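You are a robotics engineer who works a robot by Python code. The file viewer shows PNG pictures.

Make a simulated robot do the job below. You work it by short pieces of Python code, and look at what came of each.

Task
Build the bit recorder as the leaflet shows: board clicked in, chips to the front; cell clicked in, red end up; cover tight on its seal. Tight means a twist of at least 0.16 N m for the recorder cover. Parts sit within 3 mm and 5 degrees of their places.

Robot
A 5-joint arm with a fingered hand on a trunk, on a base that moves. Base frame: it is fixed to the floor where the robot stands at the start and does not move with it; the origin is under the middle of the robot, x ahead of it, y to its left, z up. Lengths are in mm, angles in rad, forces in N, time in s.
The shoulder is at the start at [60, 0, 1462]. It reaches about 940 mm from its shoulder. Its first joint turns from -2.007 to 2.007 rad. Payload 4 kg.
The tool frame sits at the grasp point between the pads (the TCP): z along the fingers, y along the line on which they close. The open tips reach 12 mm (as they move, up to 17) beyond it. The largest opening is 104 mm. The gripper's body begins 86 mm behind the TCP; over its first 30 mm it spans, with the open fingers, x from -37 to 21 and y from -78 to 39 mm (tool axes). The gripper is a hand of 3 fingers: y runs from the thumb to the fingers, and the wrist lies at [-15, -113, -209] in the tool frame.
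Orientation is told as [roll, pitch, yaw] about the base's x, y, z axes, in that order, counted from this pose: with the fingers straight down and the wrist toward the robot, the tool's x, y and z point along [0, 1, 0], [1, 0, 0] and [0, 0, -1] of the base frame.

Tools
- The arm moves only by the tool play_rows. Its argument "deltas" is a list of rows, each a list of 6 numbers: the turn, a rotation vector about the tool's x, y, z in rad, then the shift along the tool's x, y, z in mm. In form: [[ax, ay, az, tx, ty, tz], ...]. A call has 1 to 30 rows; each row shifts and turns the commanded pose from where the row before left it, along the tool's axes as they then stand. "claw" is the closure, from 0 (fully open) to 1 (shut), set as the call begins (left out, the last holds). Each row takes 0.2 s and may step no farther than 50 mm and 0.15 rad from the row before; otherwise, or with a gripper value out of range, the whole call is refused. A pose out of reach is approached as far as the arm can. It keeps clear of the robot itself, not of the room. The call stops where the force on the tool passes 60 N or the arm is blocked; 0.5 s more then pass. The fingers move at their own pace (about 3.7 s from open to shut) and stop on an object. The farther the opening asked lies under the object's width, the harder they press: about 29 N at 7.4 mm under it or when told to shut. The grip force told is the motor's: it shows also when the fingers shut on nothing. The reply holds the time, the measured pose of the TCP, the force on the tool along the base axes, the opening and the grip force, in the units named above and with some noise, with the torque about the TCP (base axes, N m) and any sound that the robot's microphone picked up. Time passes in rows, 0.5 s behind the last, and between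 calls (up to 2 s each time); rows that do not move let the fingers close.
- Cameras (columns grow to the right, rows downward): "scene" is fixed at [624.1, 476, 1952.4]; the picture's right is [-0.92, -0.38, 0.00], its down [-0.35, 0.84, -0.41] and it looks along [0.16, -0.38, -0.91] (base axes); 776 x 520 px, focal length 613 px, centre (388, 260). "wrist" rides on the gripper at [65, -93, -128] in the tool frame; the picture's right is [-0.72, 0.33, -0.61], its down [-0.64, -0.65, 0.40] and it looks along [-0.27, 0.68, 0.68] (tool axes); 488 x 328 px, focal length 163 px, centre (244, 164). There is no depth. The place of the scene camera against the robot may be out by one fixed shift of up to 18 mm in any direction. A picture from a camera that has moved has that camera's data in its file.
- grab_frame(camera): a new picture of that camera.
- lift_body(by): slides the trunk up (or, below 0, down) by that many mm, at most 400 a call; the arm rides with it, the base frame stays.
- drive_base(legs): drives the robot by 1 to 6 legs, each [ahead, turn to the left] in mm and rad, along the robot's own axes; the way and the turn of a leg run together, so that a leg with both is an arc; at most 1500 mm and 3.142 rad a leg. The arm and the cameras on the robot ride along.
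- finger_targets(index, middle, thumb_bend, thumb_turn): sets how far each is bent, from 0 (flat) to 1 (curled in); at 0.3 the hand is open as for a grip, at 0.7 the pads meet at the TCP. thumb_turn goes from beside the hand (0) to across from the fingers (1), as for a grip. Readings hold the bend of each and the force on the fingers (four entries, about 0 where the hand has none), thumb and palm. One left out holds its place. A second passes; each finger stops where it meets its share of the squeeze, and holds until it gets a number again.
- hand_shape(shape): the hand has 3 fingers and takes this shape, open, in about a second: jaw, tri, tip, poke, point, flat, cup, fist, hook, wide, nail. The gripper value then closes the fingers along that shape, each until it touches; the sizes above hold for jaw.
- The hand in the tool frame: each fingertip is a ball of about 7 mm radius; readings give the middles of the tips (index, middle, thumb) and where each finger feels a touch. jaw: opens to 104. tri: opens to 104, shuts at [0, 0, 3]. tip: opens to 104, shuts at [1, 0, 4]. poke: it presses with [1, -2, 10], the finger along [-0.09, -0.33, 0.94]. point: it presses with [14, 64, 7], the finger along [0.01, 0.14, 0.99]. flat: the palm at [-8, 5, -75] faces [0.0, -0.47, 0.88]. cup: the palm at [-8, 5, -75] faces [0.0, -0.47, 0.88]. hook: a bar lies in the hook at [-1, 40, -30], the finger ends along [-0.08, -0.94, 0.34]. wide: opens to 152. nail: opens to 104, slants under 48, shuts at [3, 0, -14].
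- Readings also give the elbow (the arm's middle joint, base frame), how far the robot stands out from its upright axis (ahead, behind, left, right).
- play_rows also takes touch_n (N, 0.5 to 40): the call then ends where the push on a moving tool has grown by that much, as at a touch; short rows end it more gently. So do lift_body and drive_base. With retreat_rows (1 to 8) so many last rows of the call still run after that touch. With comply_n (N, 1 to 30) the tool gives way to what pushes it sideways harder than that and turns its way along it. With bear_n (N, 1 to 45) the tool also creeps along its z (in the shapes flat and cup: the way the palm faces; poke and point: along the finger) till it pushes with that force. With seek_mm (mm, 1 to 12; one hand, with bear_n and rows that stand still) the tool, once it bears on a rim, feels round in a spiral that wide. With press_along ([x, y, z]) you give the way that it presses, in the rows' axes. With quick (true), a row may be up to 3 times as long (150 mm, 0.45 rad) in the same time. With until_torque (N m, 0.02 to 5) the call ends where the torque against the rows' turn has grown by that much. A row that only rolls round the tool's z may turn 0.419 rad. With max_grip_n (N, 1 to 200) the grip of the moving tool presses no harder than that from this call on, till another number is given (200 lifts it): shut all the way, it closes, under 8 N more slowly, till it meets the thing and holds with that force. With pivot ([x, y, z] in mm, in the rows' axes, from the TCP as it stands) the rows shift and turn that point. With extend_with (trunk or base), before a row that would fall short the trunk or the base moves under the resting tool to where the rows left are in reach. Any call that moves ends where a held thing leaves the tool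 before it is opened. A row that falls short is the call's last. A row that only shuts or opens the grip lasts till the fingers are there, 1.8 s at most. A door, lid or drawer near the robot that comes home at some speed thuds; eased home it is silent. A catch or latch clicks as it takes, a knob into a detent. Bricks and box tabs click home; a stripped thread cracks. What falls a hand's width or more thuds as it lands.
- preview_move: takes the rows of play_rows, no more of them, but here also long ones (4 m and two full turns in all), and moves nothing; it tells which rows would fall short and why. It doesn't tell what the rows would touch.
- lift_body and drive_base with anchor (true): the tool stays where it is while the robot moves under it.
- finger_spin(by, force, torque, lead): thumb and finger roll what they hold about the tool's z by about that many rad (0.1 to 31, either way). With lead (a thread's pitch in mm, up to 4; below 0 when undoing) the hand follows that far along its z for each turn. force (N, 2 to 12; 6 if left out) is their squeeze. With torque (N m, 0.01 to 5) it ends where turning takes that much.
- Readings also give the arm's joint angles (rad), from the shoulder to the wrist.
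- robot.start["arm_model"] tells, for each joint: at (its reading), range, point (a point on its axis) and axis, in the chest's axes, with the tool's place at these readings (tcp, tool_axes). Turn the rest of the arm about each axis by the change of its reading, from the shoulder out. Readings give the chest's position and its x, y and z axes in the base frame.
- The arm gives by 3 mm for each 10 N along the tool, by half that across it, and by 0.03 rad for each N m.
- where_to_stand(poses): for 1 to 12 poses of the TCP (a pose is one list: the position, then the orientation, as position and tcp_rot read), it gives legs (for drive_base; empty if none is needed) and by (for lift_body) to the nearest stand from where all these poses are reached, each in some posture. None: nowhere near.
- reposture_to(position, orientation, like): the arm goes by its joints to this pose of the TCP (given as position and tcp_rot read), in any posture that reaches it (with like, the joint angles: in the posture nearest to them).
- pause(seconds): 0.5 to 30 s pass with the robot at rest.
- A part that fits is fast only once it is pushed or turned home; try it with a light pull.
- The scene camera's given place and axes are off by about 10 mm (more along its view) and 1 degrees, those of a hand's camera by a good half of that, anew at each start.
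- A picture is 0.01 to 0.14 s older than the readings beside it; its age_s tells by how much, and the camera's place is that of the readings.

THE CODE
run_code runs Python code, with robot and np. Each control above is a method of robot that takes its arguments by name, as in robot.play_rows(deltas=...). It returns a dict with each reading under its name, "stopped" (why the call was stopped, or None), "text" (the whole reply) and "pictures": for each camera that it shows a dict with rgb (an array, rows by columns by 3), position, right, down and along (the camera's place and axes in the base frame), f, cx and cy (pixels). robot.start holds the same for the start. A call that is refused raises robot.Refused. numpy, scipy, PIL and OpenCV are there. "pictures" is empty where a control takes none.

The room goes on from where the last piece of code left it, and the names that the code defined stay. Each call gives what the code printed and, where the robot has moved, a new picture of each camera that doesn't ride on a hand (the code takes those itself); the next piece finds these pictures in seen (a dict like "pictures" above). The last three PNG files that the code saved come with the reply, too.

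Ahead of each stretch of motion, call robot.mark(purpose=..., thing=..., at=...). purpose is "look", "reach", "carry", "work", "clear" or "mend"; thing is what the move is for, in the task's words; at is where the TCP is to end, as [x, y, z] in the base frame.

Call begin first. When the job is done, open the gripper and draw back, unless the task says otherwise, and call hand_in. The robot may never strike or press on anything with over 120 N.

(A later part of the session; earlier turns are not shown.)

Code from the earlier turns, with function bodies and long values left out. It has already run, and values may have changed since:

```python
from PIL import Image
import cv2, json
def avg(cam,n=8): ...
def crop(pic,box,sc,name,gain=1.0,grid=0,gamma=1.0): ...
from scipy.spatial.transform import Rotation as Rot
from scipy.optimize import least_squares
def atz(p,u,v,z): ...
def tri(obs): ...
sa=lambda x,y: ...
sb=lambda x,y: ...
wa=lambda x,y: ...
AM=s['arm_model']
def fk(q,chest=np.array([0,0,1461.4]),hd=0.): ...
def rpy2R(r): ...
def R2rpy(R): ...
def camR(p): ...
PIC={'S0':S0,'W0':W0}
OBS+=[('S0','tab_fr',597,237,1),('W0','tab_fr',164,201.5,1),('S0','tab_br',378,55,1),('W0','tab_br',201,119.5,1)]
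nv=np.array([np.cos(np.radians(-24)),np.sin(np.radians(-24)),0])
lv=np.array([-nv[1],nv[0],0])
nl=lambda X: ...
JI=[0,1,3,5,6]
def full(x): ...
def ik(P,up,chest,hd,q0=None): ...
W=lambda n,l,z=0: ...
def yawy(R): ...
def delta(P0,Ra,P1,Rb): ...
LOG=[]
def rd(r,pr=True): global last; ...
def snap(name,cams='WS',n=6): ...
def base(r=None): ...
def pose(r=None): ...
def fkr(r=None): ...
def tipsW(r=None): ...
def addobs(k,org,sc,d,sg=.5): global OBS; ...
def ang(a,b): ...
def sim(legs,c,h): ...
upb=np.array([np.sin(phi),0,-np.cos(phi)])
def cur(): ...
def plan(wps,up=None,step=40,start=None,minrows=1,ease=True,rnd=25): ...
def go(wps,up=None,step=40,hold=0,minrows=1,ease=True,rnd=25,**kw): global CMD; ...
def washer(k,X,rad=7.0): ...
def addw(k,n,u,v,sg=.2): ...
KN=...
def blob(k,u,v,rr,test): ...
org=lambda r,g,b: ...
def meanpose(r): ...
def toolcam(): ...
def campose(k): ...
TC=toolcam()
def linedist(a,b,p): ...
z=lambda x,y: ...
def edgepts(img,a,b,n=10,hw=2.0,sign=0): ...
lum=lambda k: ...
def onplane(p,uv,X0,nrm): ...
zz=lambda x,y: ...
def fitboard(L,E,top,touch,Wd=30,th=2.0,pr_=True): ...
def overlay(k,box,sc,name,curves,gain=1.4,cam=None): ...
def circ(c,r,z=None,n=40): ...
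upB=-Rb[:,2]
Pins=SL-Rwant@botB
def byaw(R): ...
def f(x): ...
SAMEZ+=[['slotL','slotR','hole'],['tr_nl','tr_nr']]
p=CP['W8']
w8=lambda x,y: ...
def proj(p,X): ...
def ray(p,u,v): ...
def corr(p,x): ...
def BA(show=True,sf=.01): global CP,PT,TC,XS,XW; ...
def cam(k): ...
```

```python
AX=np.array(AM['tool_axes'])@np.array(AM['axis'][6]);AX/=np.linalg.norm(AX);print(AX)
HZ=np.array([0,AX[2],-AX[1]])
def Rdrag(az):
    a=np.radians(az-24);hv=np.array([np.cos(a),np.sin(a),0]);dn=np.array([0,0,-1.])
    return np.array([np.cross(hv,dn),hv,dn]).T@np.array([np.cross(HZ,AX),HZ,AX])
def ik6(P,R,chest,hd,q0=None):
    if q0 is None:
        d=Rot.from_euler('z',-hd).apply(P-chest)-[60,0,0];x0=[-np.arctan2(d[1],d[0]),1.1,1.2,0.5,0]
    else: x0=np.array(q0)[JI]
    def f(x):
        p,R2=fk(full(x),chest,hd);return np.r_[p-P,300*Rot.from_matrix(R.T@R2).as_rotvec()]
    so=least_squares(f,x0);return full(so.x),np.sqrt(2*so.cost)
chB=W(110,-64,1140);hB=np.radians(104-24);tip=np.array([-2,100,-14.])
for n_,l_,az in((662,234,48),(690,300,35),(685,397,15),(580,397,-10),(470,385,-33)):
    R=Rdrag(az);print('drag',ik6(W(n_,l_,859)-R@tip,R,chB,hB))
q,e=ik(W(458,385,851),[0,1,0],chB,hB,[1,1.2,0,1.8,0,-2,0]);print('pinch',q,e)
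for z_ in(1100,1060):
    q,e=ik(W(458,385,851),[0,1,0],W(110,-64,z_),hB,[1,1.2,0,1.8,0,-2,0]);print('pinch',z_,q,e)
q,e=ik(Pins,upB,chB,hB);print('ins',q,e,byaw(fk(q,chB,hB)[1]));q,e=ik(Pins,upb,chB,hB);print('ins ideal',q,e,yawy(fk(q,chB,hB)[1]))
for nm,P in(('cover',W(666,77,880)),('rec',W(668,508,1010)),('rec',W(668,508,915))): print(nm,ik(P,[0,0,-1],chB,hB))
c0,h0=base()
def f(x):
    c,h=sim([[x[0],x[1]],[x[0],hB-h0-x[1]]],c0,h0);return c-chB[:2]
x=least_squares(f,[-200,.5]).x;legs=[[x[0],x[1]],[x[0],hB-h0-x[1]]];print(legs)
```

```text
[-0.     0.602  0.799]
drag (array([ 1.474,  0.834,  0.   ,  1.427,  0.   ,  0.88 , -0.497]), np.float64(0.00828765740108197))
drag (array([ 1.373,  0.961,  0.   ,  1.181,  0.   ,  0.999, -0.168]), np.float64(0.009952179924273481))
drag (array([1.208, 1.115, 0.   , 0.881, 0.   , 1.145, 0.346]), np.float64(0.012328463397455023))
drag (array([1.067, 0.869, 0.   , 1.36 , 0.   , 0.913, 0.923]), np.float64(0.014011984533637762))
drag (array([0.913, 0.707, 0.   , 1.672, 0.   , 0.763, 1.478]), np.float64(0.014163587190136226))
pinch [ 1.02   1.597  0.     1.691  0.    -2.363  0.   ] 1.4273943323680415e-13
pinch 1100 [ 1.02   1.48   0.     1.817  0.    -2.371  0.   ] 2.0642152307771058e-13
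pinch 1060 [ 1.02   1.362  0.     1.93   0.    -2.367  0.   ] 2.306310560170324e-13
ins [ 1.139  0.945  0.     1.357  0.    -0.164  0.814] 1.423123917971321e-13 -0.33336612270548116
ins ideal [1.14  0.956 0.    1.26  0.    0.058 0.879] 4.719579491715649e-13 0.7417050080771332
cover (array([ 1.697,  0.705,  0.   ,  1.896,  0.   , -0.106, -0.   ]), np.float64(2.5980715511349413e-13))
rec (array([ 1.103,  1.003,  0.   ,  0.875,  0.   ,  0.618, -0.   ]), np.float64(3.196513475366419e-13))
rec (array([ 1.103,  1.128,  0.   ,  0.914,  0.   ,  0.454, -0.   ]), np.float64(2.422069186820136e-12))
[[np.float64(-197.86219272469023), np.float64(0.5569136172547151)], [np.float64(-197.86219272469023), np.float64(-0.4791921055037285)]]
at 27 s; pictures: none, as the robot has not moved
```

```python
for l_ in(500,530,560):
  for z_ in(1120,1080,1040):
    q,e=ik(W(458,l_,851),[0,1,0],W(110,-64,z_),hB,[1,1.2,0,1.8,0,-2,0]);print('pinch',l_,z_,q)
robot.mark(purpose='mend',thing='board',at=W(640,210,910).tolist())
r=rd(robot.drive_base(legs=legs));CMD=None
ch,h=base();print(nl(ch),np.degrees(h)+24)
r=rd(robot.finger_targets(index=.1,middle=.1,thumb_bend=.3,thumb_turn=1.0));print(r['fingertips'],r['bend'])
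snap('9')
crop(PIC['W9'],(0,0,488,328),2.4,'a.png',1.3,20)
crop(PIC['S9'],(430,210,485,260),18,'b.png',1.3,10)
```

```text
pinch 500 1120 [ 0.89   1.559  0.     1.481  0.    -2.115  0.   ]
pinch 500 1080 [ 0.89   1.441  0.     1.604  0.    -2.12   0.   ]
pinch 500 1040 [ 0.89   1.325  0.     1.71   0.    -2.111  0.   ]
pinch 530 1120 [ 0.862  1.578  0.     1.389  0.    -2.042  0.   ]
pinch 530 1080 [ 0.862  1.458  0.     1.515  0.    -2.049  0.   ]
pinch 530 1040 [ 0.862  1.343  0.     1.624  0.    -2.042  0.   ]
pinch 560 1120 [ 0.837  1.603  0.     1.286  0.    -1.965  0.   ]
pinch 560 1080 [ 0.837  1.482  0.     1.418  0.    -1.975  0.   ]
pinch 560 1040 [ 0.837  1.366  0.     1.529  0.    -1.97   0.   ]
t 31.2 stop None P [ 773.5 -246.1  998.5] nl [806.7  89.8 998.5] rot [0.671, -0.132, -0.966] F [-0.2, 0.3, -0.2] M [-0.03, 0.01, 0.01] w 1.7 gf 2.8
[ 108.1  -62.  1288.4] 104.03749223962654
t 32.5 stop None P [ 773.6 -245.9  998.5] nl [806.7  90.  998.5] rot [0.671, -0.132, -0.966] F [-0.3, 0.7, 0.0] M [-0.02, 0.01, -0.01] w 77.7 gf 0.0
  extra {'mean force': [0.08, -0.3, 0.23]}
[[5.7, 34.1, 7.5], [-11.6, 52.2, 9.7], [-0.6, -59.3, 2.3]] [0.44, 0.34, 0.34, 0.99]
at 33 s; pictures: scene, a.png, b.png
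```

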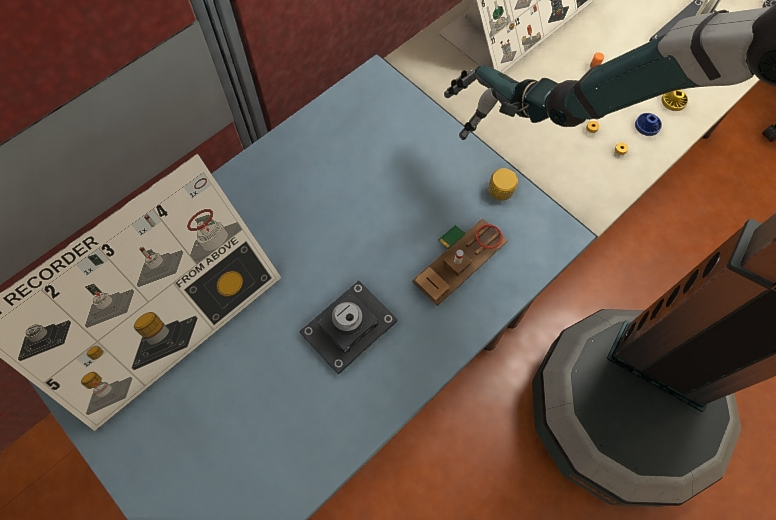

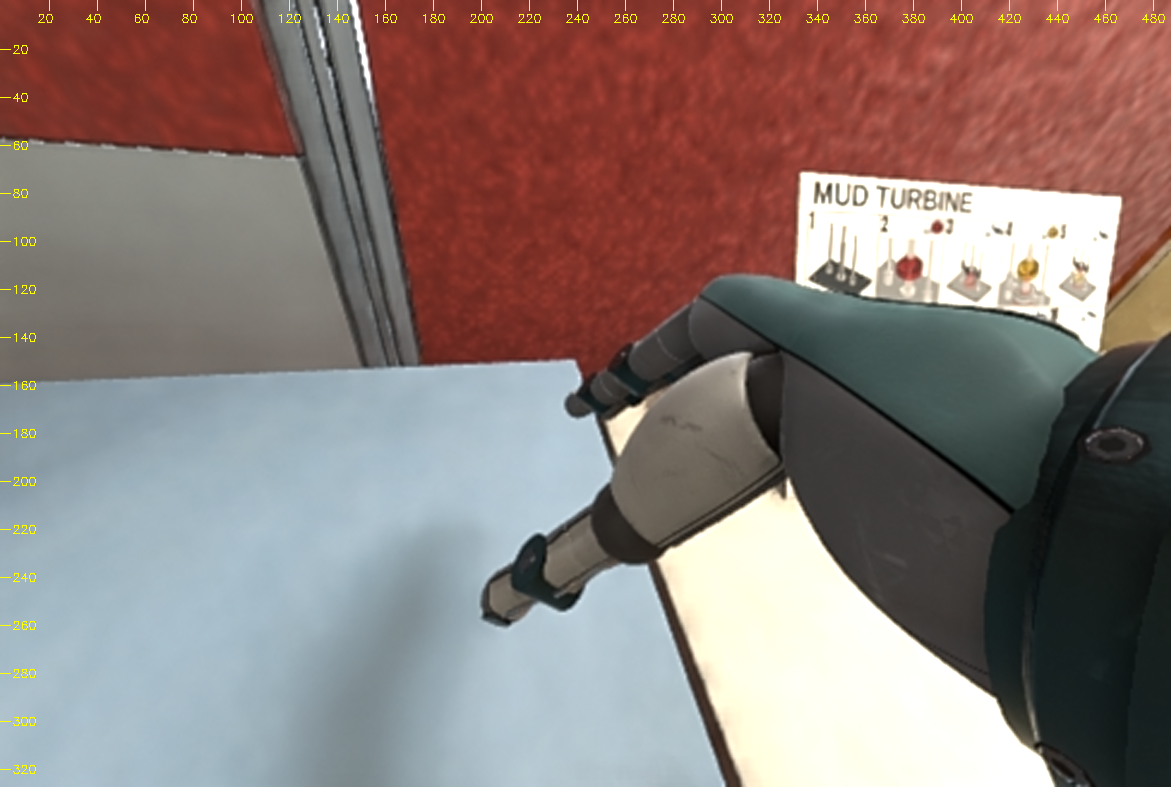

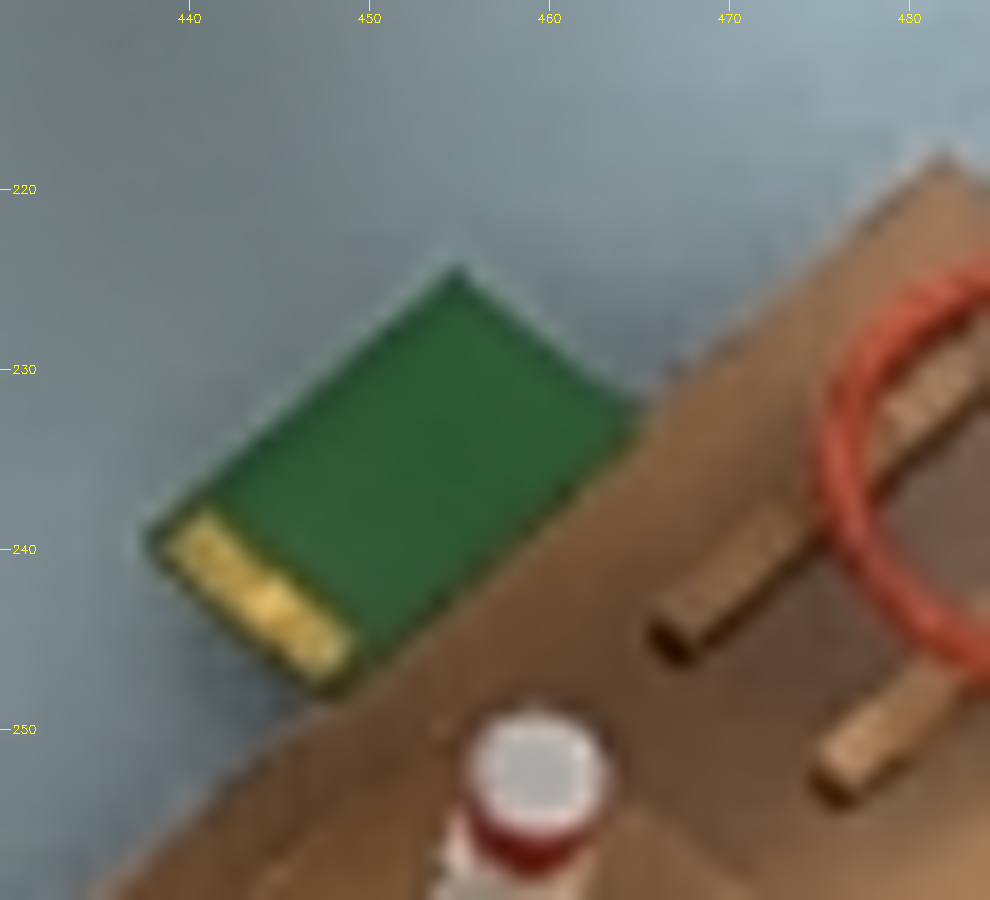

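```python
s9=lambda x,y:(430+x/18,210+y/18)
cs=[s9(142,538),s9(458,264),s9(648,412),s9(333,694)];cw=[w8(417,166),w8(583,128),w8(668,219),w8(480,262)]
def corners(x,Wd=30):
    R=np.array([nv,lv,[0,0,1]]).T@Rot.from_rotvec(x[3:6]).as_matrix();L=x[6]
    return W(*x[:3])+np.array([[Wd/2,L/2,0],[Wd/2,-L/2,0],[-Wd/2,-L/2,0],[-Wd/2,L/2,0]])@R.T
def f(x):
    c=corners(x);return np.r_[(proj(cam('S9'),c)-cs-x[7:9]).ravel()/.3,(proj(cam('W8'),c)-cw).ravel()/.3,(c[:2,2].min()-852)/.5,x[7:9]/.7]
so=least_squares(f,[662,234,853,0,0,0,48,0,0]);print(so.cost,so.x,np.degrees(so.x[3:6]));print([nl(c) for c in corners(so.x)])
```

```text
5.555342869388735 [661.521 237.019 855.416  -0.018   0.206  -0.035  49.066  -0.523   0.939] [-1.018 11.82  -1.986]
[array([677. , 261. , 851.8]), array([675.4, 212. , 852.9]), array([646., 213., 859.]), array([647.6, 262.1, 858. ])]
at 33 s; pictures: none, as the robot has not moved
```

```python
def runq(qs,**kw):
    global CMD
    ch,h=base();T=[CMD if CMD is not None else cur()]+[fk(q,ch,h) for q in qs]
    rows=[delta(*T[i],*T[i+1]).tolist() for i in range(len(qs))]+[[0]*6]*kw.pop('hold',0)
    pv=robot.preview_move(deltas=rows)['text']
    if not pv.startswith('every row'): print(pv);raise RuntimeError('preview')
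    r=rd(robot.play_rows(deltas=rows,**kw));CMD=T[-1] if r['stopped'] is None and 'bear_n' not in kw else None
    print('  rows',len(rows),'err',nl(cur()[0]-T[-1][0]),'rot err',Rot.from_matrix(cur()[1]@T[-1][1].T).as_rotvec(),'chest z',r['chest position'][2]);return r
def jpath(q1,n=None):
    q0=np.array(last['joint angles']);ch,h=base();n=n or 3
    while True:
        ts=np.arange(0,n+1)/n;ts=.5*ts+.5*(3*ts**2-2*ts**3);qs=[q0+(q1-q0)*t for t in ts];T=[fk(q,ch,h) for q in qs]
        rows=np.array([delta(*T[i],*T[i+1]) for i in range(n)])
        if np.linalg.norm(rows[:,:3],axis=1).max()<.14 and np.linalg.norm(rows[:,3:],axis=1).max()<45: return qs[1:],T
        n+=1
ch,h=base();R=Rdrag(45);tip=np.array([-2,88,-8.])
q1,e=ik6(W(663,235,1068)-R@tip,R,ch,h);qs,T=jpath(q1);print(q1,e,[nl(t[0]) for t in T[::2]])
runq(qs);print(last['fingertips'],last['bend'],np.array(last['fingertips'])@AX,[nl(t) for t in tipsW()])
```

```text
[ 1.465  0.777  0.     1.345  0.     1.019 -0.435] 0.00859914332347791 [array([807. ,  90.4, 998.9]), array([799.2, 103.3, 996.7]), array([784.8, 120.1, 996.6]), array([ 762.9,  137.7, 1001.3]), array([ 734.4,  153.6, 1012.8]), array([ 702. ,  166.2, 1031.6]), array([ 669.3,  174.8, 1055.9]), array([ 639.8,  180. , 1082.2]), array([ 616.8,  182.6, 1105.5])]
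t 36.4 stop None P [ 629.6  -80.2 1115.3] nl [ 607.8  182.8 1115.3] rot [-0.002, 0.641, 0.366] F [0.3, 0.2, 0.5] M [0.0, -0.03, -0.01] w 121.6 gf 0.0
  extra {"joints allow a turn about the tool's z of": [0.0, 0.0]}
  rows 17 err [-0.   0.3  1. ] rot err [-0.    -0.006 -0.   ] chest z 1288.4
[[9.1, 75.8, -6.7], [-10.7, 91.4, -8.5], [0.4, -59.2, 0.3]] [0.17, 0.1, 0.34, 0.99] [ 40.266  48.218 -35.388] [array([ 647.2,  235. , 1075.3]), array([ 670.8,  230.6, 1067.5]), array([ 573.8,  149.4, 1150.5])]
at 36 s; pictures: scene
```

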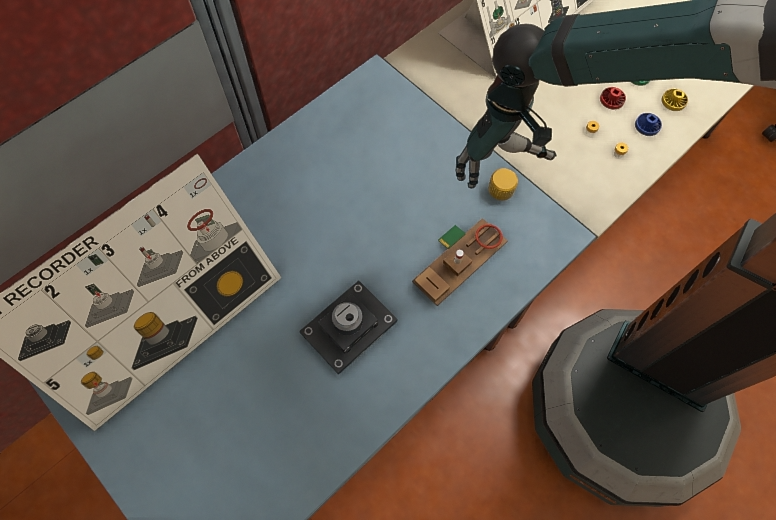

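```python
def ft():
    t=np.array(last['fingertips']);print(last['fingertips'],last['bend'],'lev',t@AX,'hz',t@HZ,'ff',last['finger forces'],[nl(t) for t in tipsW()])
rd(robot.finger_targets(index=.25,middle=.29));ft()
rd(robot.lift_body(by=-178));CMD=None;ft()
snap('10')
crop(PIC['W10'],(190,110,330,220),8,'a.png',1.3,10)
crop(PIC['S10'],(420,190,500,270),12,'b.png',1.3,10)
```

```text
t 37.4 stop None P [ 629.8  -80.1 1114.8] nl [ 607.9  183.  1114.8] rot [-0.001, 0.643, 0.364] F [0.0, 0.3, -0.3] M [0.01, 0.04, 0.0] w 109.8 gf 0.1
  extra {'mean force': [0.0, -0.04, -0.1]}
[[7.0, 65.5, -0.3], [-10.5, 64.3, 2.8], [0.4, -59.2, 0.3]] [0.25, 0.27, 0.34, 0.98] lev [ 39.178  40.933 -35.388] hz [ 52.491  49.667 -47.46 ] ff [0.1, 0.1, 0.0, 0.0, 0.0, 0.0] [array([ 640.3,  225. , 1075.8]), array([ 650.6,  210.7, 1074. ]), array([ 573.9,  149.7, 1150.1])]
t 40.1 stop None P [629.9 -79.8 937.6] nl [607.9 183.3 937.6] rot [-0.001, 0.643, 0.364] F [-0.2, 0.2, 0.8] M [-0.02, 0.04, -0.01] w 109.8 gf 0.0
[[7.0, 65.5, -0.3], [-11.2, 62.9, 3.2], [0.4, -59.2, 0.3]] [0.25, 0.28, 0.35, 0.97] lev [ 39.178  40.41  -35.388] hz [ 52.491  48.309 -47.46 ] ff [0.0, 0.1, 0.0, 0.0, 0.0, 0.0] [array([640.2, 225.4, 898.6]), array([650.1, 209.5, 897.3]), array([573.9, 150. , 972.9])]
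at 40 s; pictures: scene, a.png, b.png
```

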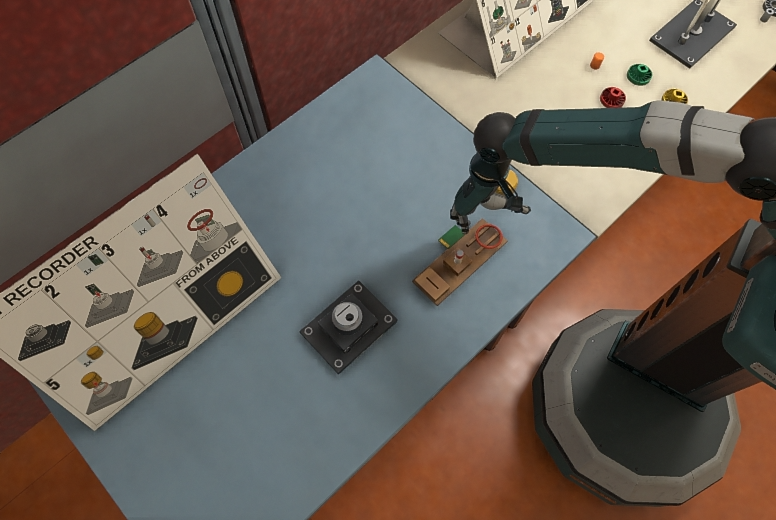

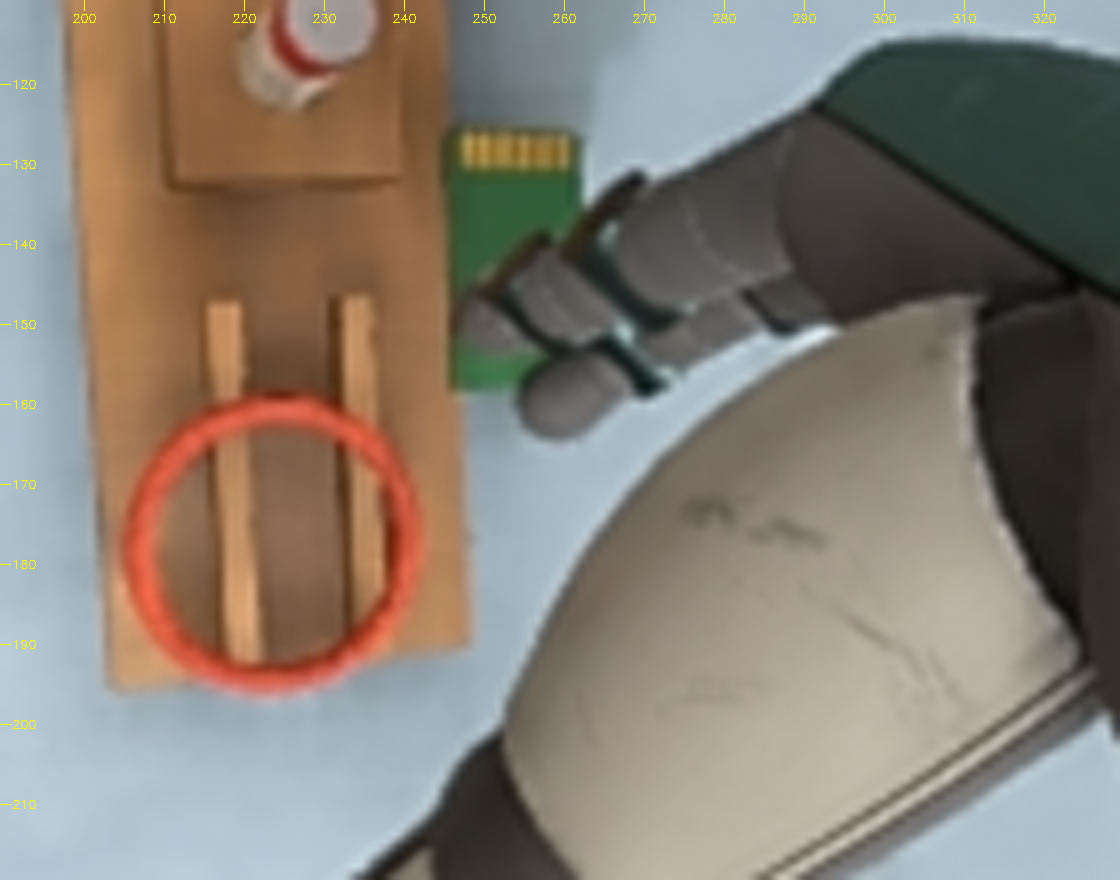

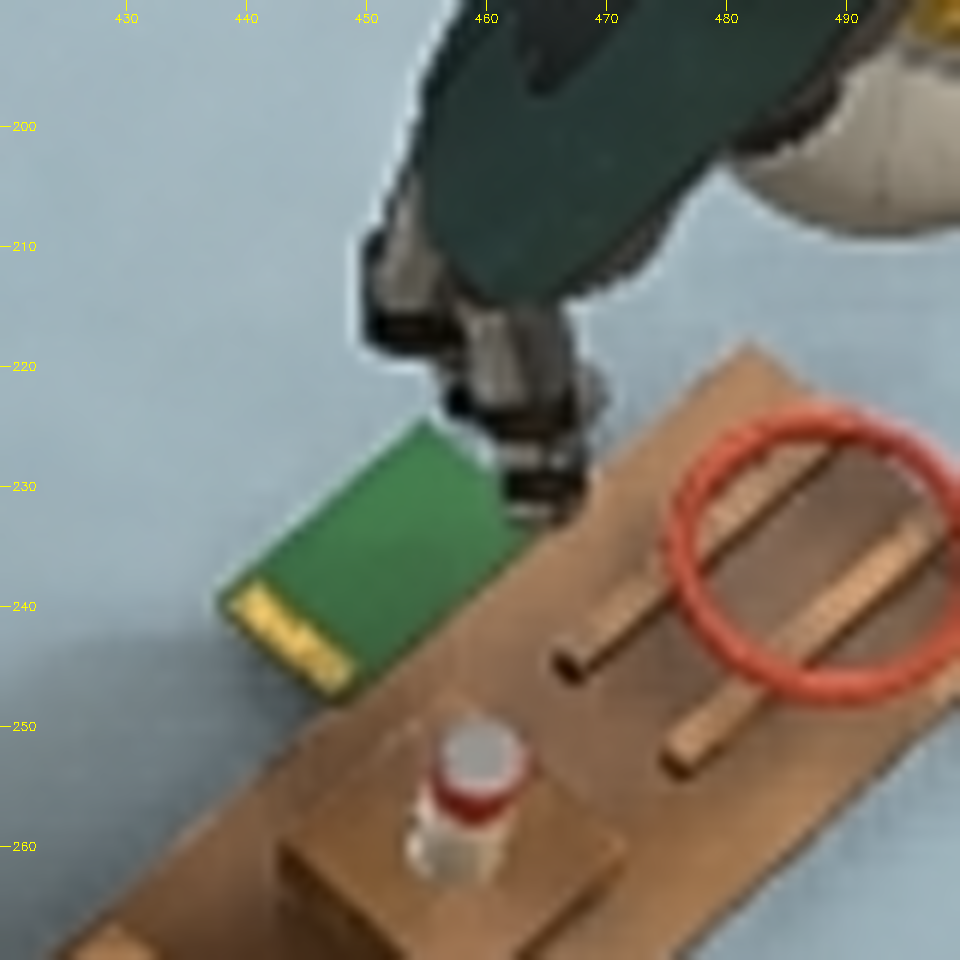

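```python
addobs('W10',(190,110),8,dict(ring=(274,544,.3),tr_nr=(110,694),tr_fr=(471,645),cb_nr=(168,181,.7)))
BA(['ring','celltop','tr_fr','slotL'])
w10=lambda x,y:(190+x/8,110+y/8)
def f(x):
    c=corners(x);return np.r_[(proj(cam('S9'),c)-cs-x[7:9]).ravel()/.3,(proj(cam('W8'),c)-cw).ravel()/.3,(proj(cam('W10'),c[[0,2,3]])-[w10(580,130),w10(453,392),w10(448,128)]).ravel()/.3,(c[:2,2].min()-852)/.5,x[7:9]/.7]
so=least_squares(f,[662,234,853,0,0,0,48,0,0]);print(so.cost,so.x,np.degrees(so.x[3:6]));print([nl(c) for c in corners(so.x)])
tip=np.array(last['fingertips'])[:2].mean(0)
def dragq(wp):
    ch,h=base();q=last['joint angles'];qs=[]
    for n_,l_,z_,az in wp:
        R=Rdrag(az);q,e=ik6(W(n_,l_,z_)-R@tip,R,ch,h,q);assert e<.5;qs.append(q)
    return qs
n0,l0=so.x[0]+1.5,so.x[1]+7
runq(dragq([(650,225,893,45),(n0-3,l0-5,884,45),(n0,l0,874,45),(n0,l0,870,45)]));ft()
runq(dragq([(n0,l0,z_,45) for z_ in np.arange(868,855,-1.5)]),touch_n=2.5);ft()
```

```text
cost 53.5 XS [-0.735 11.45  -6.32  -0.007  0.005  0.012 -0.003 -0.003] XW [-0.728  4.627  2.009 -0.005  0.016 -0.008  0.001 -0.   ] sdW [0.765 0.741 1.706 0.002 0.002 0.002 0.004 0.002]
celltop [614.4 269.8 903.3] [0.7 0.8 1.3] S0:0.6 W0:0.2 W1:0.3 W8:0.1
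ring [606.7 186.4 867.2] [0.8 0.9 2.1] S0:0.6 W0:0.1 W1:0.5 W10:0.1
slotL [677.5 522.9 923.5] [0.9 0.9 1.4] W8:0.1 S0:0.2
tr_fr [646.7 159.9 854.6] [0.8 0.9 1.3] S0:0.1 W0:0.1 W3:0.2 W10:0.1
9.051729114516567 [661.421 235.012 853.917   0.002   0.169  -0.024  50.087  -0.33    0.668] [ 0.115  9.663 -1.363]
[array([676.8, 259.7, 851.4]), array([675.6, 209.6, 851.4]), array([646. , 210.3, 856.4]), array([647.2, 260.4, 856.4])]
t 41.2 stop None P [657.3 -64.  909.6] nl [626.5 208.9 909.6] rot [0.003, 0.65, 0.367] F [-0.7, -1.3, 0.0] M [0.0, -0.02, 0.0] w 109.8 gf 0.0
  extra {"joints allow a turn about the tool's z of": [0.0, 0.0]}
  rows 4 err [ 0.1  0.6 -0.7] rot err [ 0.     0.006 -0.001] chest z 1110.4
[[7.0, 65.5, -0.3], [-11.2, 62.9, 3.2], [0.4, -59.2, 0.3]] [0.25, 0.28, 0.35, 0.97] lev [ 39.178  40.41  -35.388] hz [ 52.491  48.309 -47.46 ] ff [0.0, 0.0, 0.1, 0.1, 0.0, 0.0] [array([658.5, 250.9, 870.2]), array([668.4, 235. , 869. ]), array([592.8, 175.7, 945.2])]
t 42.8 stop stopped in row 6: the force on the tool changed by as much as was asked; the commanded pose now lies on the row's line, as far along as the tool got P [657.7 -65.1 903.4] nl [627.3 208.  903.4] rot [0.0, 0.645, 0.365] F [-0.1, 1.6, 1.8] M [0.05, -0.12, 0.01] w 110.1 gf 1.7
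  extra {'touch': [None, [-6.8, 65.2, 12.3], None], "joints allow a turn about the tool's z of": [0.0, 0.0], 'stopped in row 6': "the force on the tool changed by as much as was asked; the commanded pose now lies on the row's line, as far along as the tool got"}
  rows 9 err [0.8 0.3 8. ] rot err [ 0.    -0.001 -0.   ] chest z 1110.4
[[7.0, 65.5, -0.3], [-11.4, 62.2, 3.1], [0.4, -59.2, 0.3]] [0.25, 0.28, 0.35, 0.97] lev [ 39.178  39.909 -35.388] hz [ 52.491  47.81  -47.46 ] ff [0.0, 2.5, 0.0, 0.0, 0.0, 0.1] [array([659.6, 250.1, 864.3]), array([669.2, 233.7, 863.5]), array([593.4, 174.8, 938.8])]
at 43 s; pictures: scene
```

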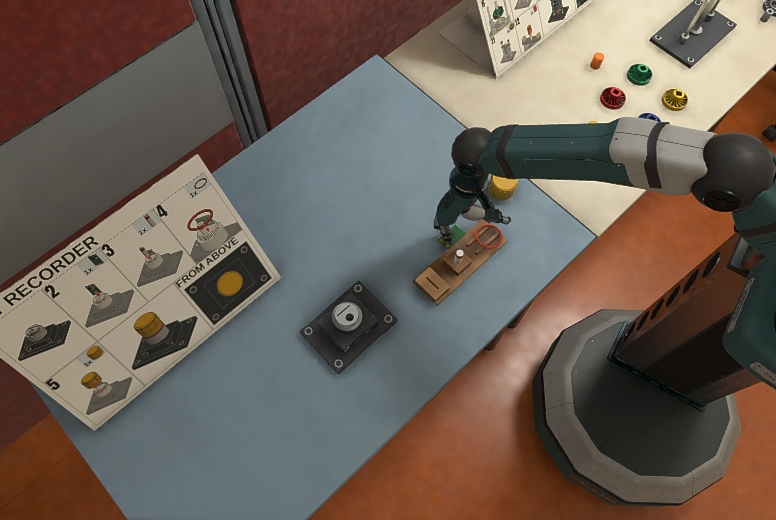

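```python
def tipnow(): P,R=cur();return nl(P+R@tip)
t0=tipnow();CMD=None
runq(dragq([(t0[0]+d,t0[1]+.5*d,t0[2],45) for d in(0.3,1,3,6,10,14,18,21,22)]),bear_n=5,press_along=AX.tolist(),hold=2);ft()
snap('11')
crop(PIC['W11'],(210,100,310,190),10,'a.png',1.3,10)
crop(PIC['S11'],(400,200,480,280),12,'b.png',1.3,10)
```

```text
t 45.5 stop None P [682.6 -63.1 898.1] nl [649.3 220.  898.1] rot [-0.002, 0.641, 0.363] F [0.4, 0.7, 4.6] M [0.05, -0.21, 0.04] w 109.9 gf 2.7
  extra {'mean force': [0.5, 0.33, 4.19], 'touch': [None, [-8.5, 65.2, 11.4], None], "joints allow a turn about the tool's z of": [0.0, 0.0]}
  rows 11 err [ 0.1  0.4 -5.9] rot err [-0.    -0.006 -0.002] chest z 1110.4
[[7.0, 65.5, -0.3], [-11.4, 62.2, 3.1], [0.4, -59.2, 0.3]] [0.25, 0.28, 0.35, 0.97] lev [ 39.178  39.909 -35.388] hz [ 52.491  47.81  -47.46 ] ff [0.0, 5.4, 0.0, 0.0, 0.0, 0.0] [array([681.7, 262.1, 859.2]), array([691.4, 245.7, 858.4]), array([615.2, 186.7, 933.3])]
at 46 s; pictures: scene, a.png, b.png
```

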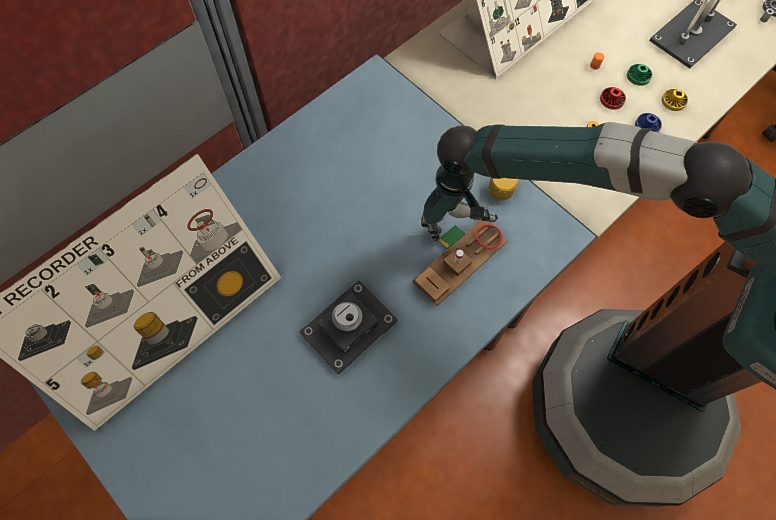

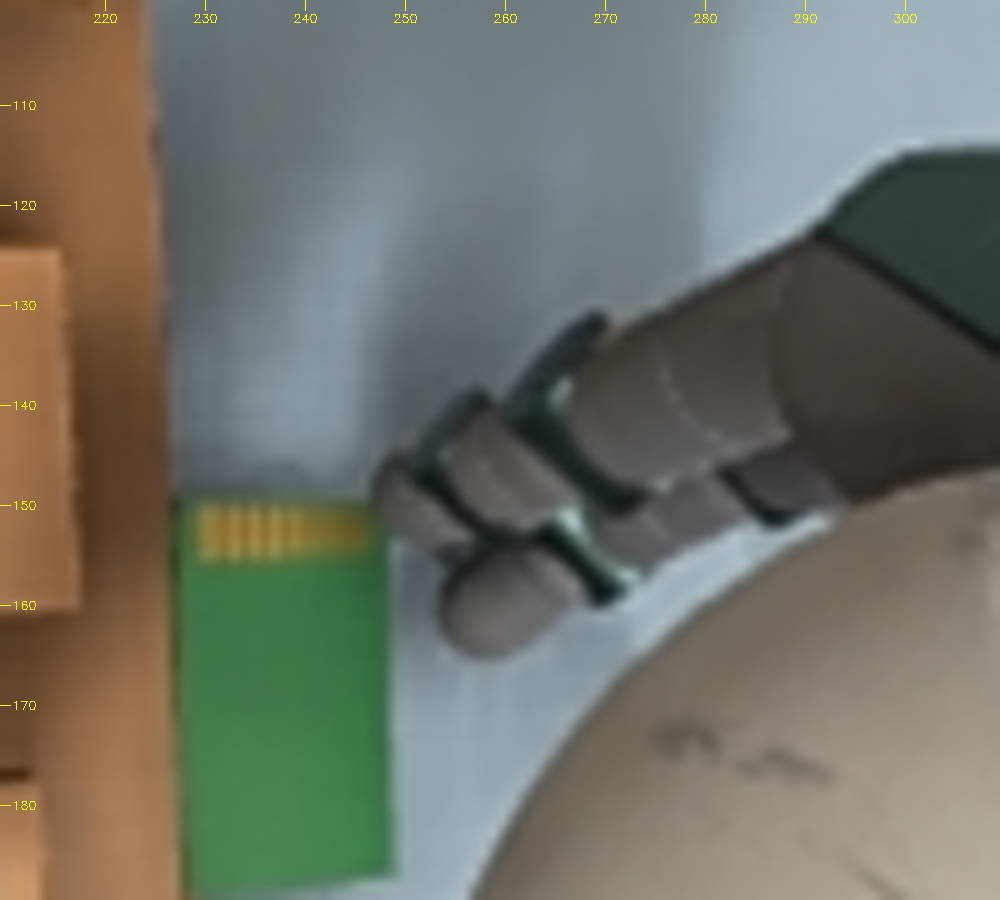

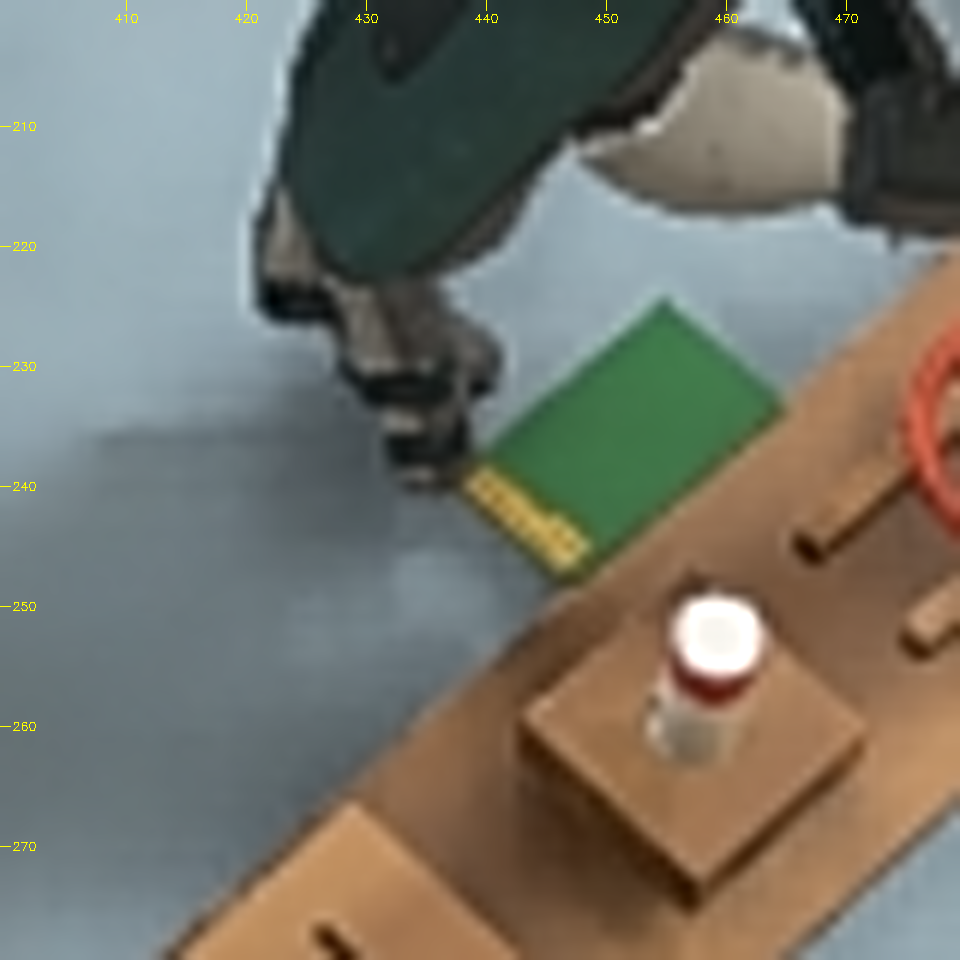

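```python
rd(robot.finger_targets(middle=.325));ft()
```

```text
t 46.8 stop None P [680.9 -63.5 897.2] nl [647.9 218.9 897.2] rot [-0.002, 0.643, 0.365] F [-1.7, -0.5, 4.0] M [0.1, -0.11, 0.02] w 113.4 gf 1.6
  extra {'mean force': [-0.21, 0.19, 2.95], 'touch': [[11.8, 75.4, 2.5], None, None]}
[[7.2, 67.7, -1.8], [-11.2, 57.0, 3.2], [0.4, -59.2, 0.3]] [0.25, 0.32, 0.34, 0.97] lev [ 39.304  36.86  -35.388] hz [ 55.151  43.597 -47.46 ] ff [3.8, 0.0, 0.0, 0.1, 0.0, 0.1] [array([681.9, 263. , 858. ]), array([686.7, 241.9, 860.5]), array([613.9, 185.6, 932.5])]
at 47 s; pictures: scene
```

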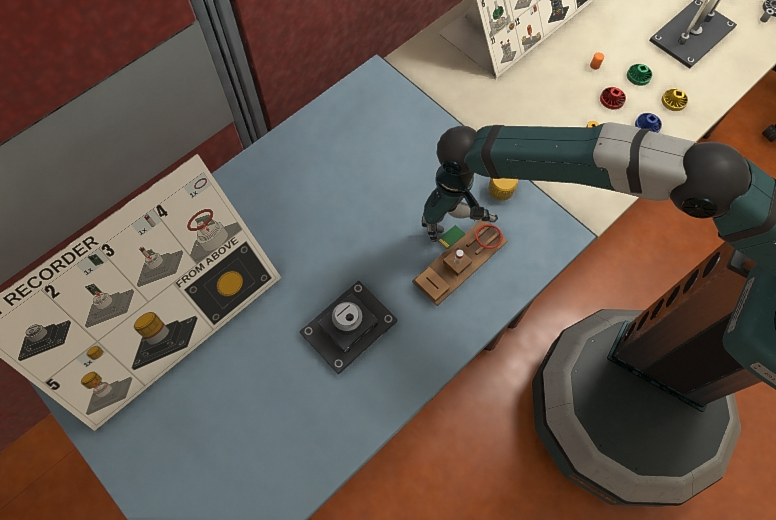

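```python
CMD=None;tip=np.array([-2.4,43.,3.7]);t0=tipnow();print(t0)
robot.mark(purpose='mend',thing='board',at=W(668,235,886).tolist())
N=18;wp=[]
for t in np.arange(1,N+1)/N:
    e=3*t*t-2*t**3
    wp.append((t0[0]+(665-t0[0])*e+15*np.sin(np.pi*t),t0[1]+(194-t0[1])*e,t0[2]+(870-t0[2])*t+22*np.sin(np.pi*t)**.7 if t<1 else 870,45-139*t))
runq(dragq(wp),claw=.3);ft()
runq(dragq([(665,194,z_,-94) for z_ in np.arange(868,854,-1.5)]),touch_n=4);ft()
snap('12')
crop(PIC['W12'],(190,120,310,240),8,'a.png',1.3,10)
crop(PIC['S12'],(420,190,500,270),12,'b.png',1.3,10)
```

```text
[672.2 239.9 868.1]
t 50.8 stop None P [703.8 -67.  896.5] nl [670.2 225.1 896.5] rot [-0.008, 0.643, -2.064] F [-0.1, -0.7, -0.5] M [0.02, -0.03, 0.01] w 74.1 gf 0.0
  extra {"joints allow a turn about the tool's z of": [0.0, 0.0]}
  rows 18 err [ 0.3 -0.2 -2.4] rot err [0.001 0.007 0.001] chest z 1110.4
[[5.9, 43.2, 4.6], [-11.1, 43.4, 3.8], [-0.1, -44.0, 3.4]] [0.42, 0.42, 0.41, 0.99] lev [ 29.672  29.154 -23.764] hz [ 31.733  32.374 -37.186] ff [0.1, 0.0, 0.0, 0.0, 0.0, 0.0] [array([673.7, 192.9, 866.9]), array([656.7, 193.5, 867.5]), array([672.8, 262.2, 920.2])]
t 53.4 stop stopped in row 10: the force on the tool changed by as much as was asked; the commanded pose now lies on the row's line, as far along as the tool got P [704.4 -65.5 886.2] nl [670.1 226.7 886.2] rot [-0.008, 0.643, -2.059] F [1.2, 0.3, 1.9] M [-0.04, -0.01, 0.02] w 73.8 gf 0.1
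  extra {'touch': [[9.8, 46.3, 11.2], None, None], "joints allow a turn about the tool's z of": [0.0, 0.0], 'stopped in row 10': "the force on the tool changed by as much as was asked; the commanded pose now lies on the row's line, as far along as the tool got"}
  rows 10 err [-0.2  0.6  3.1] rot err [0.001 0.007 0.006] chest z 1110.3
[[6.4, 41.9, 3.8], [-11.1, 43.4, 3.8], [-0.1, -44.0, 3.4]] [0.43, 0.42, 0.41, 0.99] lev [ 28.25   29.154 -23.764] hz [ 31.176  32.374 -37.186] ff [2.1, 0.0, 0.0, 0.0, 0.0, 0.0] [array([674.3, 195.1, 858. ]), array([656.8, 195. , 857.2]), array([672.6, 263.8, 909.9])]
at 53 s; pictures: scene, a.png, b.png
```

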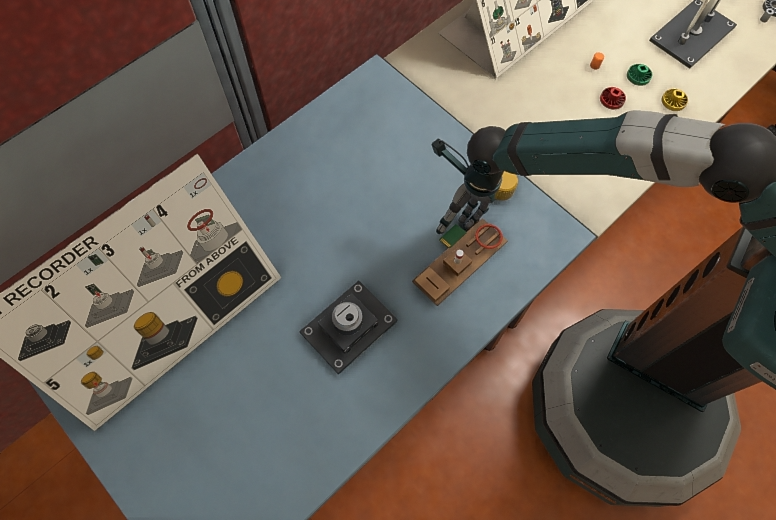

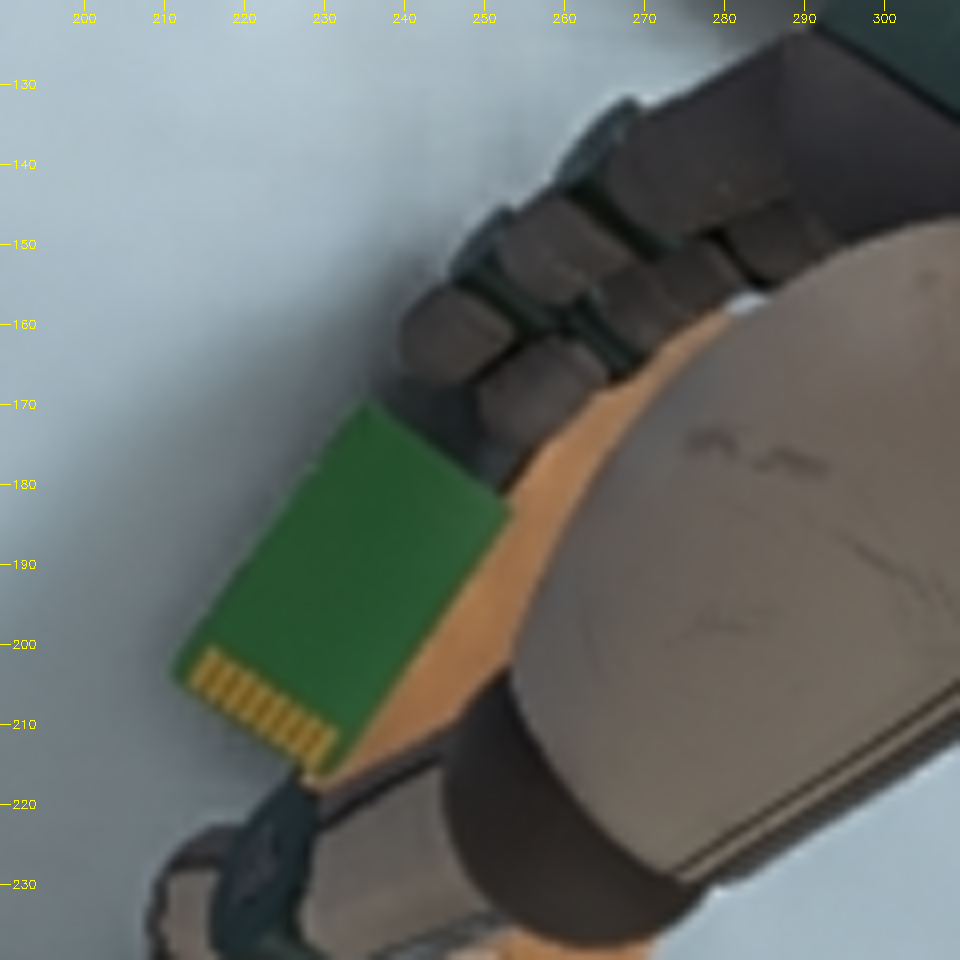

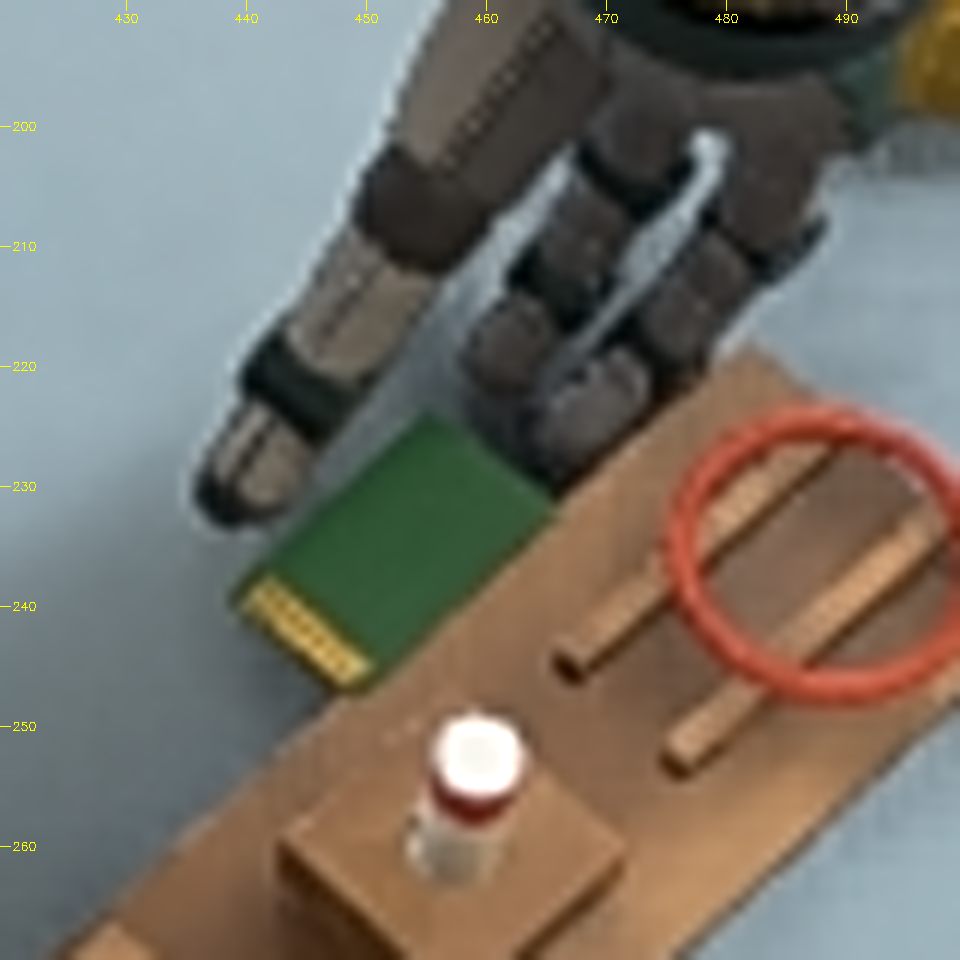

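```python
def findboard(k,n_,l_,z=852,rad=45,show=None):
    p=cam(k);res=.25;g=np.arange(-rad,rad,res);Nn,Ll=np.meshgrid(n_-g,l_-g,indexing='ij')
    X=Nn[...,None]*nv+Ll[...,None]*lv+[0,0,z];uv=proj(p,X).astype(np.float32)-.5
    im=cv2.remap(PIC[k]['rgb'].astype(np.float32),uv[...,0],uv[...,1],cv2.INTER_CUBIC)
    r,g_,b=im[...,0],im[...,1],im[...,2];m=((g_-b)>.16*g_)&((g_>1.15*r)|((b<.5*g_)&(g_>.72*r)))&(g_>22)
    m=cv2.morphologyEx(m.astype(np.uint8),cv2.MORPH_CLOSE,np.ones((13,13)));m=cv2.morphologyEx(m,cv2.MORPH_OPEN,np.ones((9,9)))
    cs_=cv2.findContours(m,cv2.RETR_EXTERNAL,cv2.CHAIN_APPROX_NONE)[0];c=max(cs_,key=cv2.contourArea);rc=cv2.minAreaRect(c);bx=cv2.boxPoints(rc)
    P=np.c_[n_+rad-bx[:,1]*res,l_+rad-bx[:,0]*res];e=[P[1]-P[0],P[2]-P[1]];e.sort(key=np.linalg.norm)
    out=(P.mean(0),np.degrees(np.arctan2(e[1][1],e[1][0]))%180,[round(float(np.linalg.norm(v)),1) for v in e]);print(k,out)
    if show:
        a=(im*1.4).clip(0,255).astype(np.uint8).copy();cv2.polylines(a,[bx.astype(np.int32)],True,(255,0,0),1);Image.fromarray(a).save(show)
    return out
findboard('W12',662,235,854)
t0=tipnow();CMD=None
runq(dragq([(t0[0]+.06*d,t0[1]+d,t0[2],-92) for d in(2,6,10,14,18,23,29,36,44,52,60,66,70)]),bear_n=2,press_along=AX.tolist());ft()
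snap('13');findboard('W13',665,295,show='a.png');findboard('S13',665,295,show='b.png')
```

```text
W12 (array([663.036, 232.88 ], dtype=float32), np.float32(91.29215), [31.0, 50.7])
t 56.5 stop None P [735.6  -4.2 888.4] nl [673.7 295.4 888.4] rot [0.0, 0.645, -2.03] F [-0.6, -0.3, 3.1] M [-0.12, 0.02, 0.02] w 74.8 gf 0.0
  extra {'touch': [[9.3, 46.0, 12.1], None, None], "joints allow a turn about the tool's z of": [0.0, 0.0]}
  rows 13 err [ 0.3 -1.   0.5] rot err [-0.     0.001 -0.005] chest z 1110.4
[[6.4, 41.9, 3.8], [-11.1, 43.4, 3.8], [-0.1, -44.0, 3.4]] [0.43, 0.42, 0.41, 0.99] lev [ 28.25   29.154 -23.764] hz [ 31.176  32.374 -37.186] ff [3.3, 0.0, 0.0, 0.0, 0.0, 0.1] [array([678.8, 263.9, 860.2]), array([661.3, 263.4, 859.3]), array([675.1, 332.5, 912.1])]
W13 (array([668.588, 294.486], dtype=float32), np.float32(87.61404), [32.6, 50.3])
S13 (array([668.211, 291.612], dtype=float32), np.float32(87.37758), [31.2, 51.1])
at 56 s; pictures: scene, a.png, b.png
```

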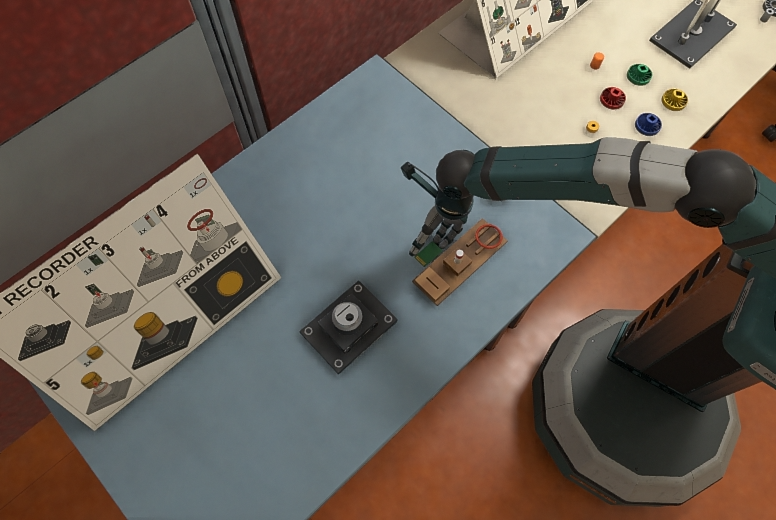

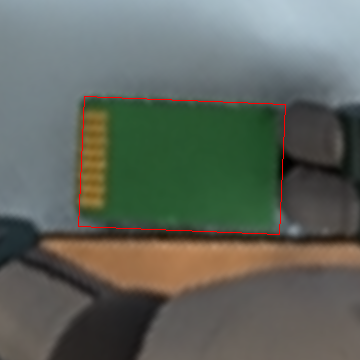

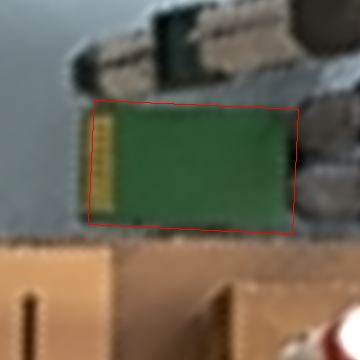

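```python
t0=tipnow();CMD=None;D=366.5-t0[1]
runq(dragq([(t0[0]+.02*d,t0[1]+d,t0[2],-91) for d in D*np.array([.02,.06,.13,.22,.33,.44,.55,.66,.77,.87,.95,1])]),bear_n=2,press_along=AX.tolist());ft();print(last['joint angles'])
snap('14');findboard('W14',670,395,show='a.png');findboard('S14',640,395,rad=90,show='b.png')
crop(PIC['W14'],(0,0,488,328),2.4,'c.png',1.3,20)
```

```text
t 59.4 stop None P [778.5  90.7 886.8] nl [674.3 399.5 886.8] rot [-0.002, 0.645, -2.012] F [-0.6, -0.3, 3.1] M [-0.09, 0.0, -0.02] w 73.9 gf 0.0
  extra {'touch': [[10.1, 45.5, 10.7], None, None], "joints allow a turn about the tool's z of": [0.0, 0.0]}
  rows 12 err [-0.1  0.3 -0.5] rot err [-0.     0.002 -0.003] chest z 1110.4
[[6.1, 42.5, 4.0], [-11.1, 43.4, 3.8], [-0.1, -44.0, 3.4]] [0.43, 0.42, 0.41, 0.99] lev [ 28.771  29.154 -23.764] hz [ 31.535  32.374 -37.186] ff [2.2, 0.0, 0.0, 0.1, 0.0, 0.0] [array([679.7, 367.8, 858. ]), array([662.5, 367.3, 857.7]), array([675. , 436.7, 910.5])]
[1.239, 1.183, 0.0, 0.726, 0.0, 1.234, 2.168]
W14 (array([669.16, 397.33], dtype=float32), np.float32(88.72692), [30.7, 51.0])
S14 (array([670.75 , 395.375], dtype=float32), np.float32(90.0), [30.5, 53.2])
at 59 s; pictures: scene, a.png, b.png, c.png
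```

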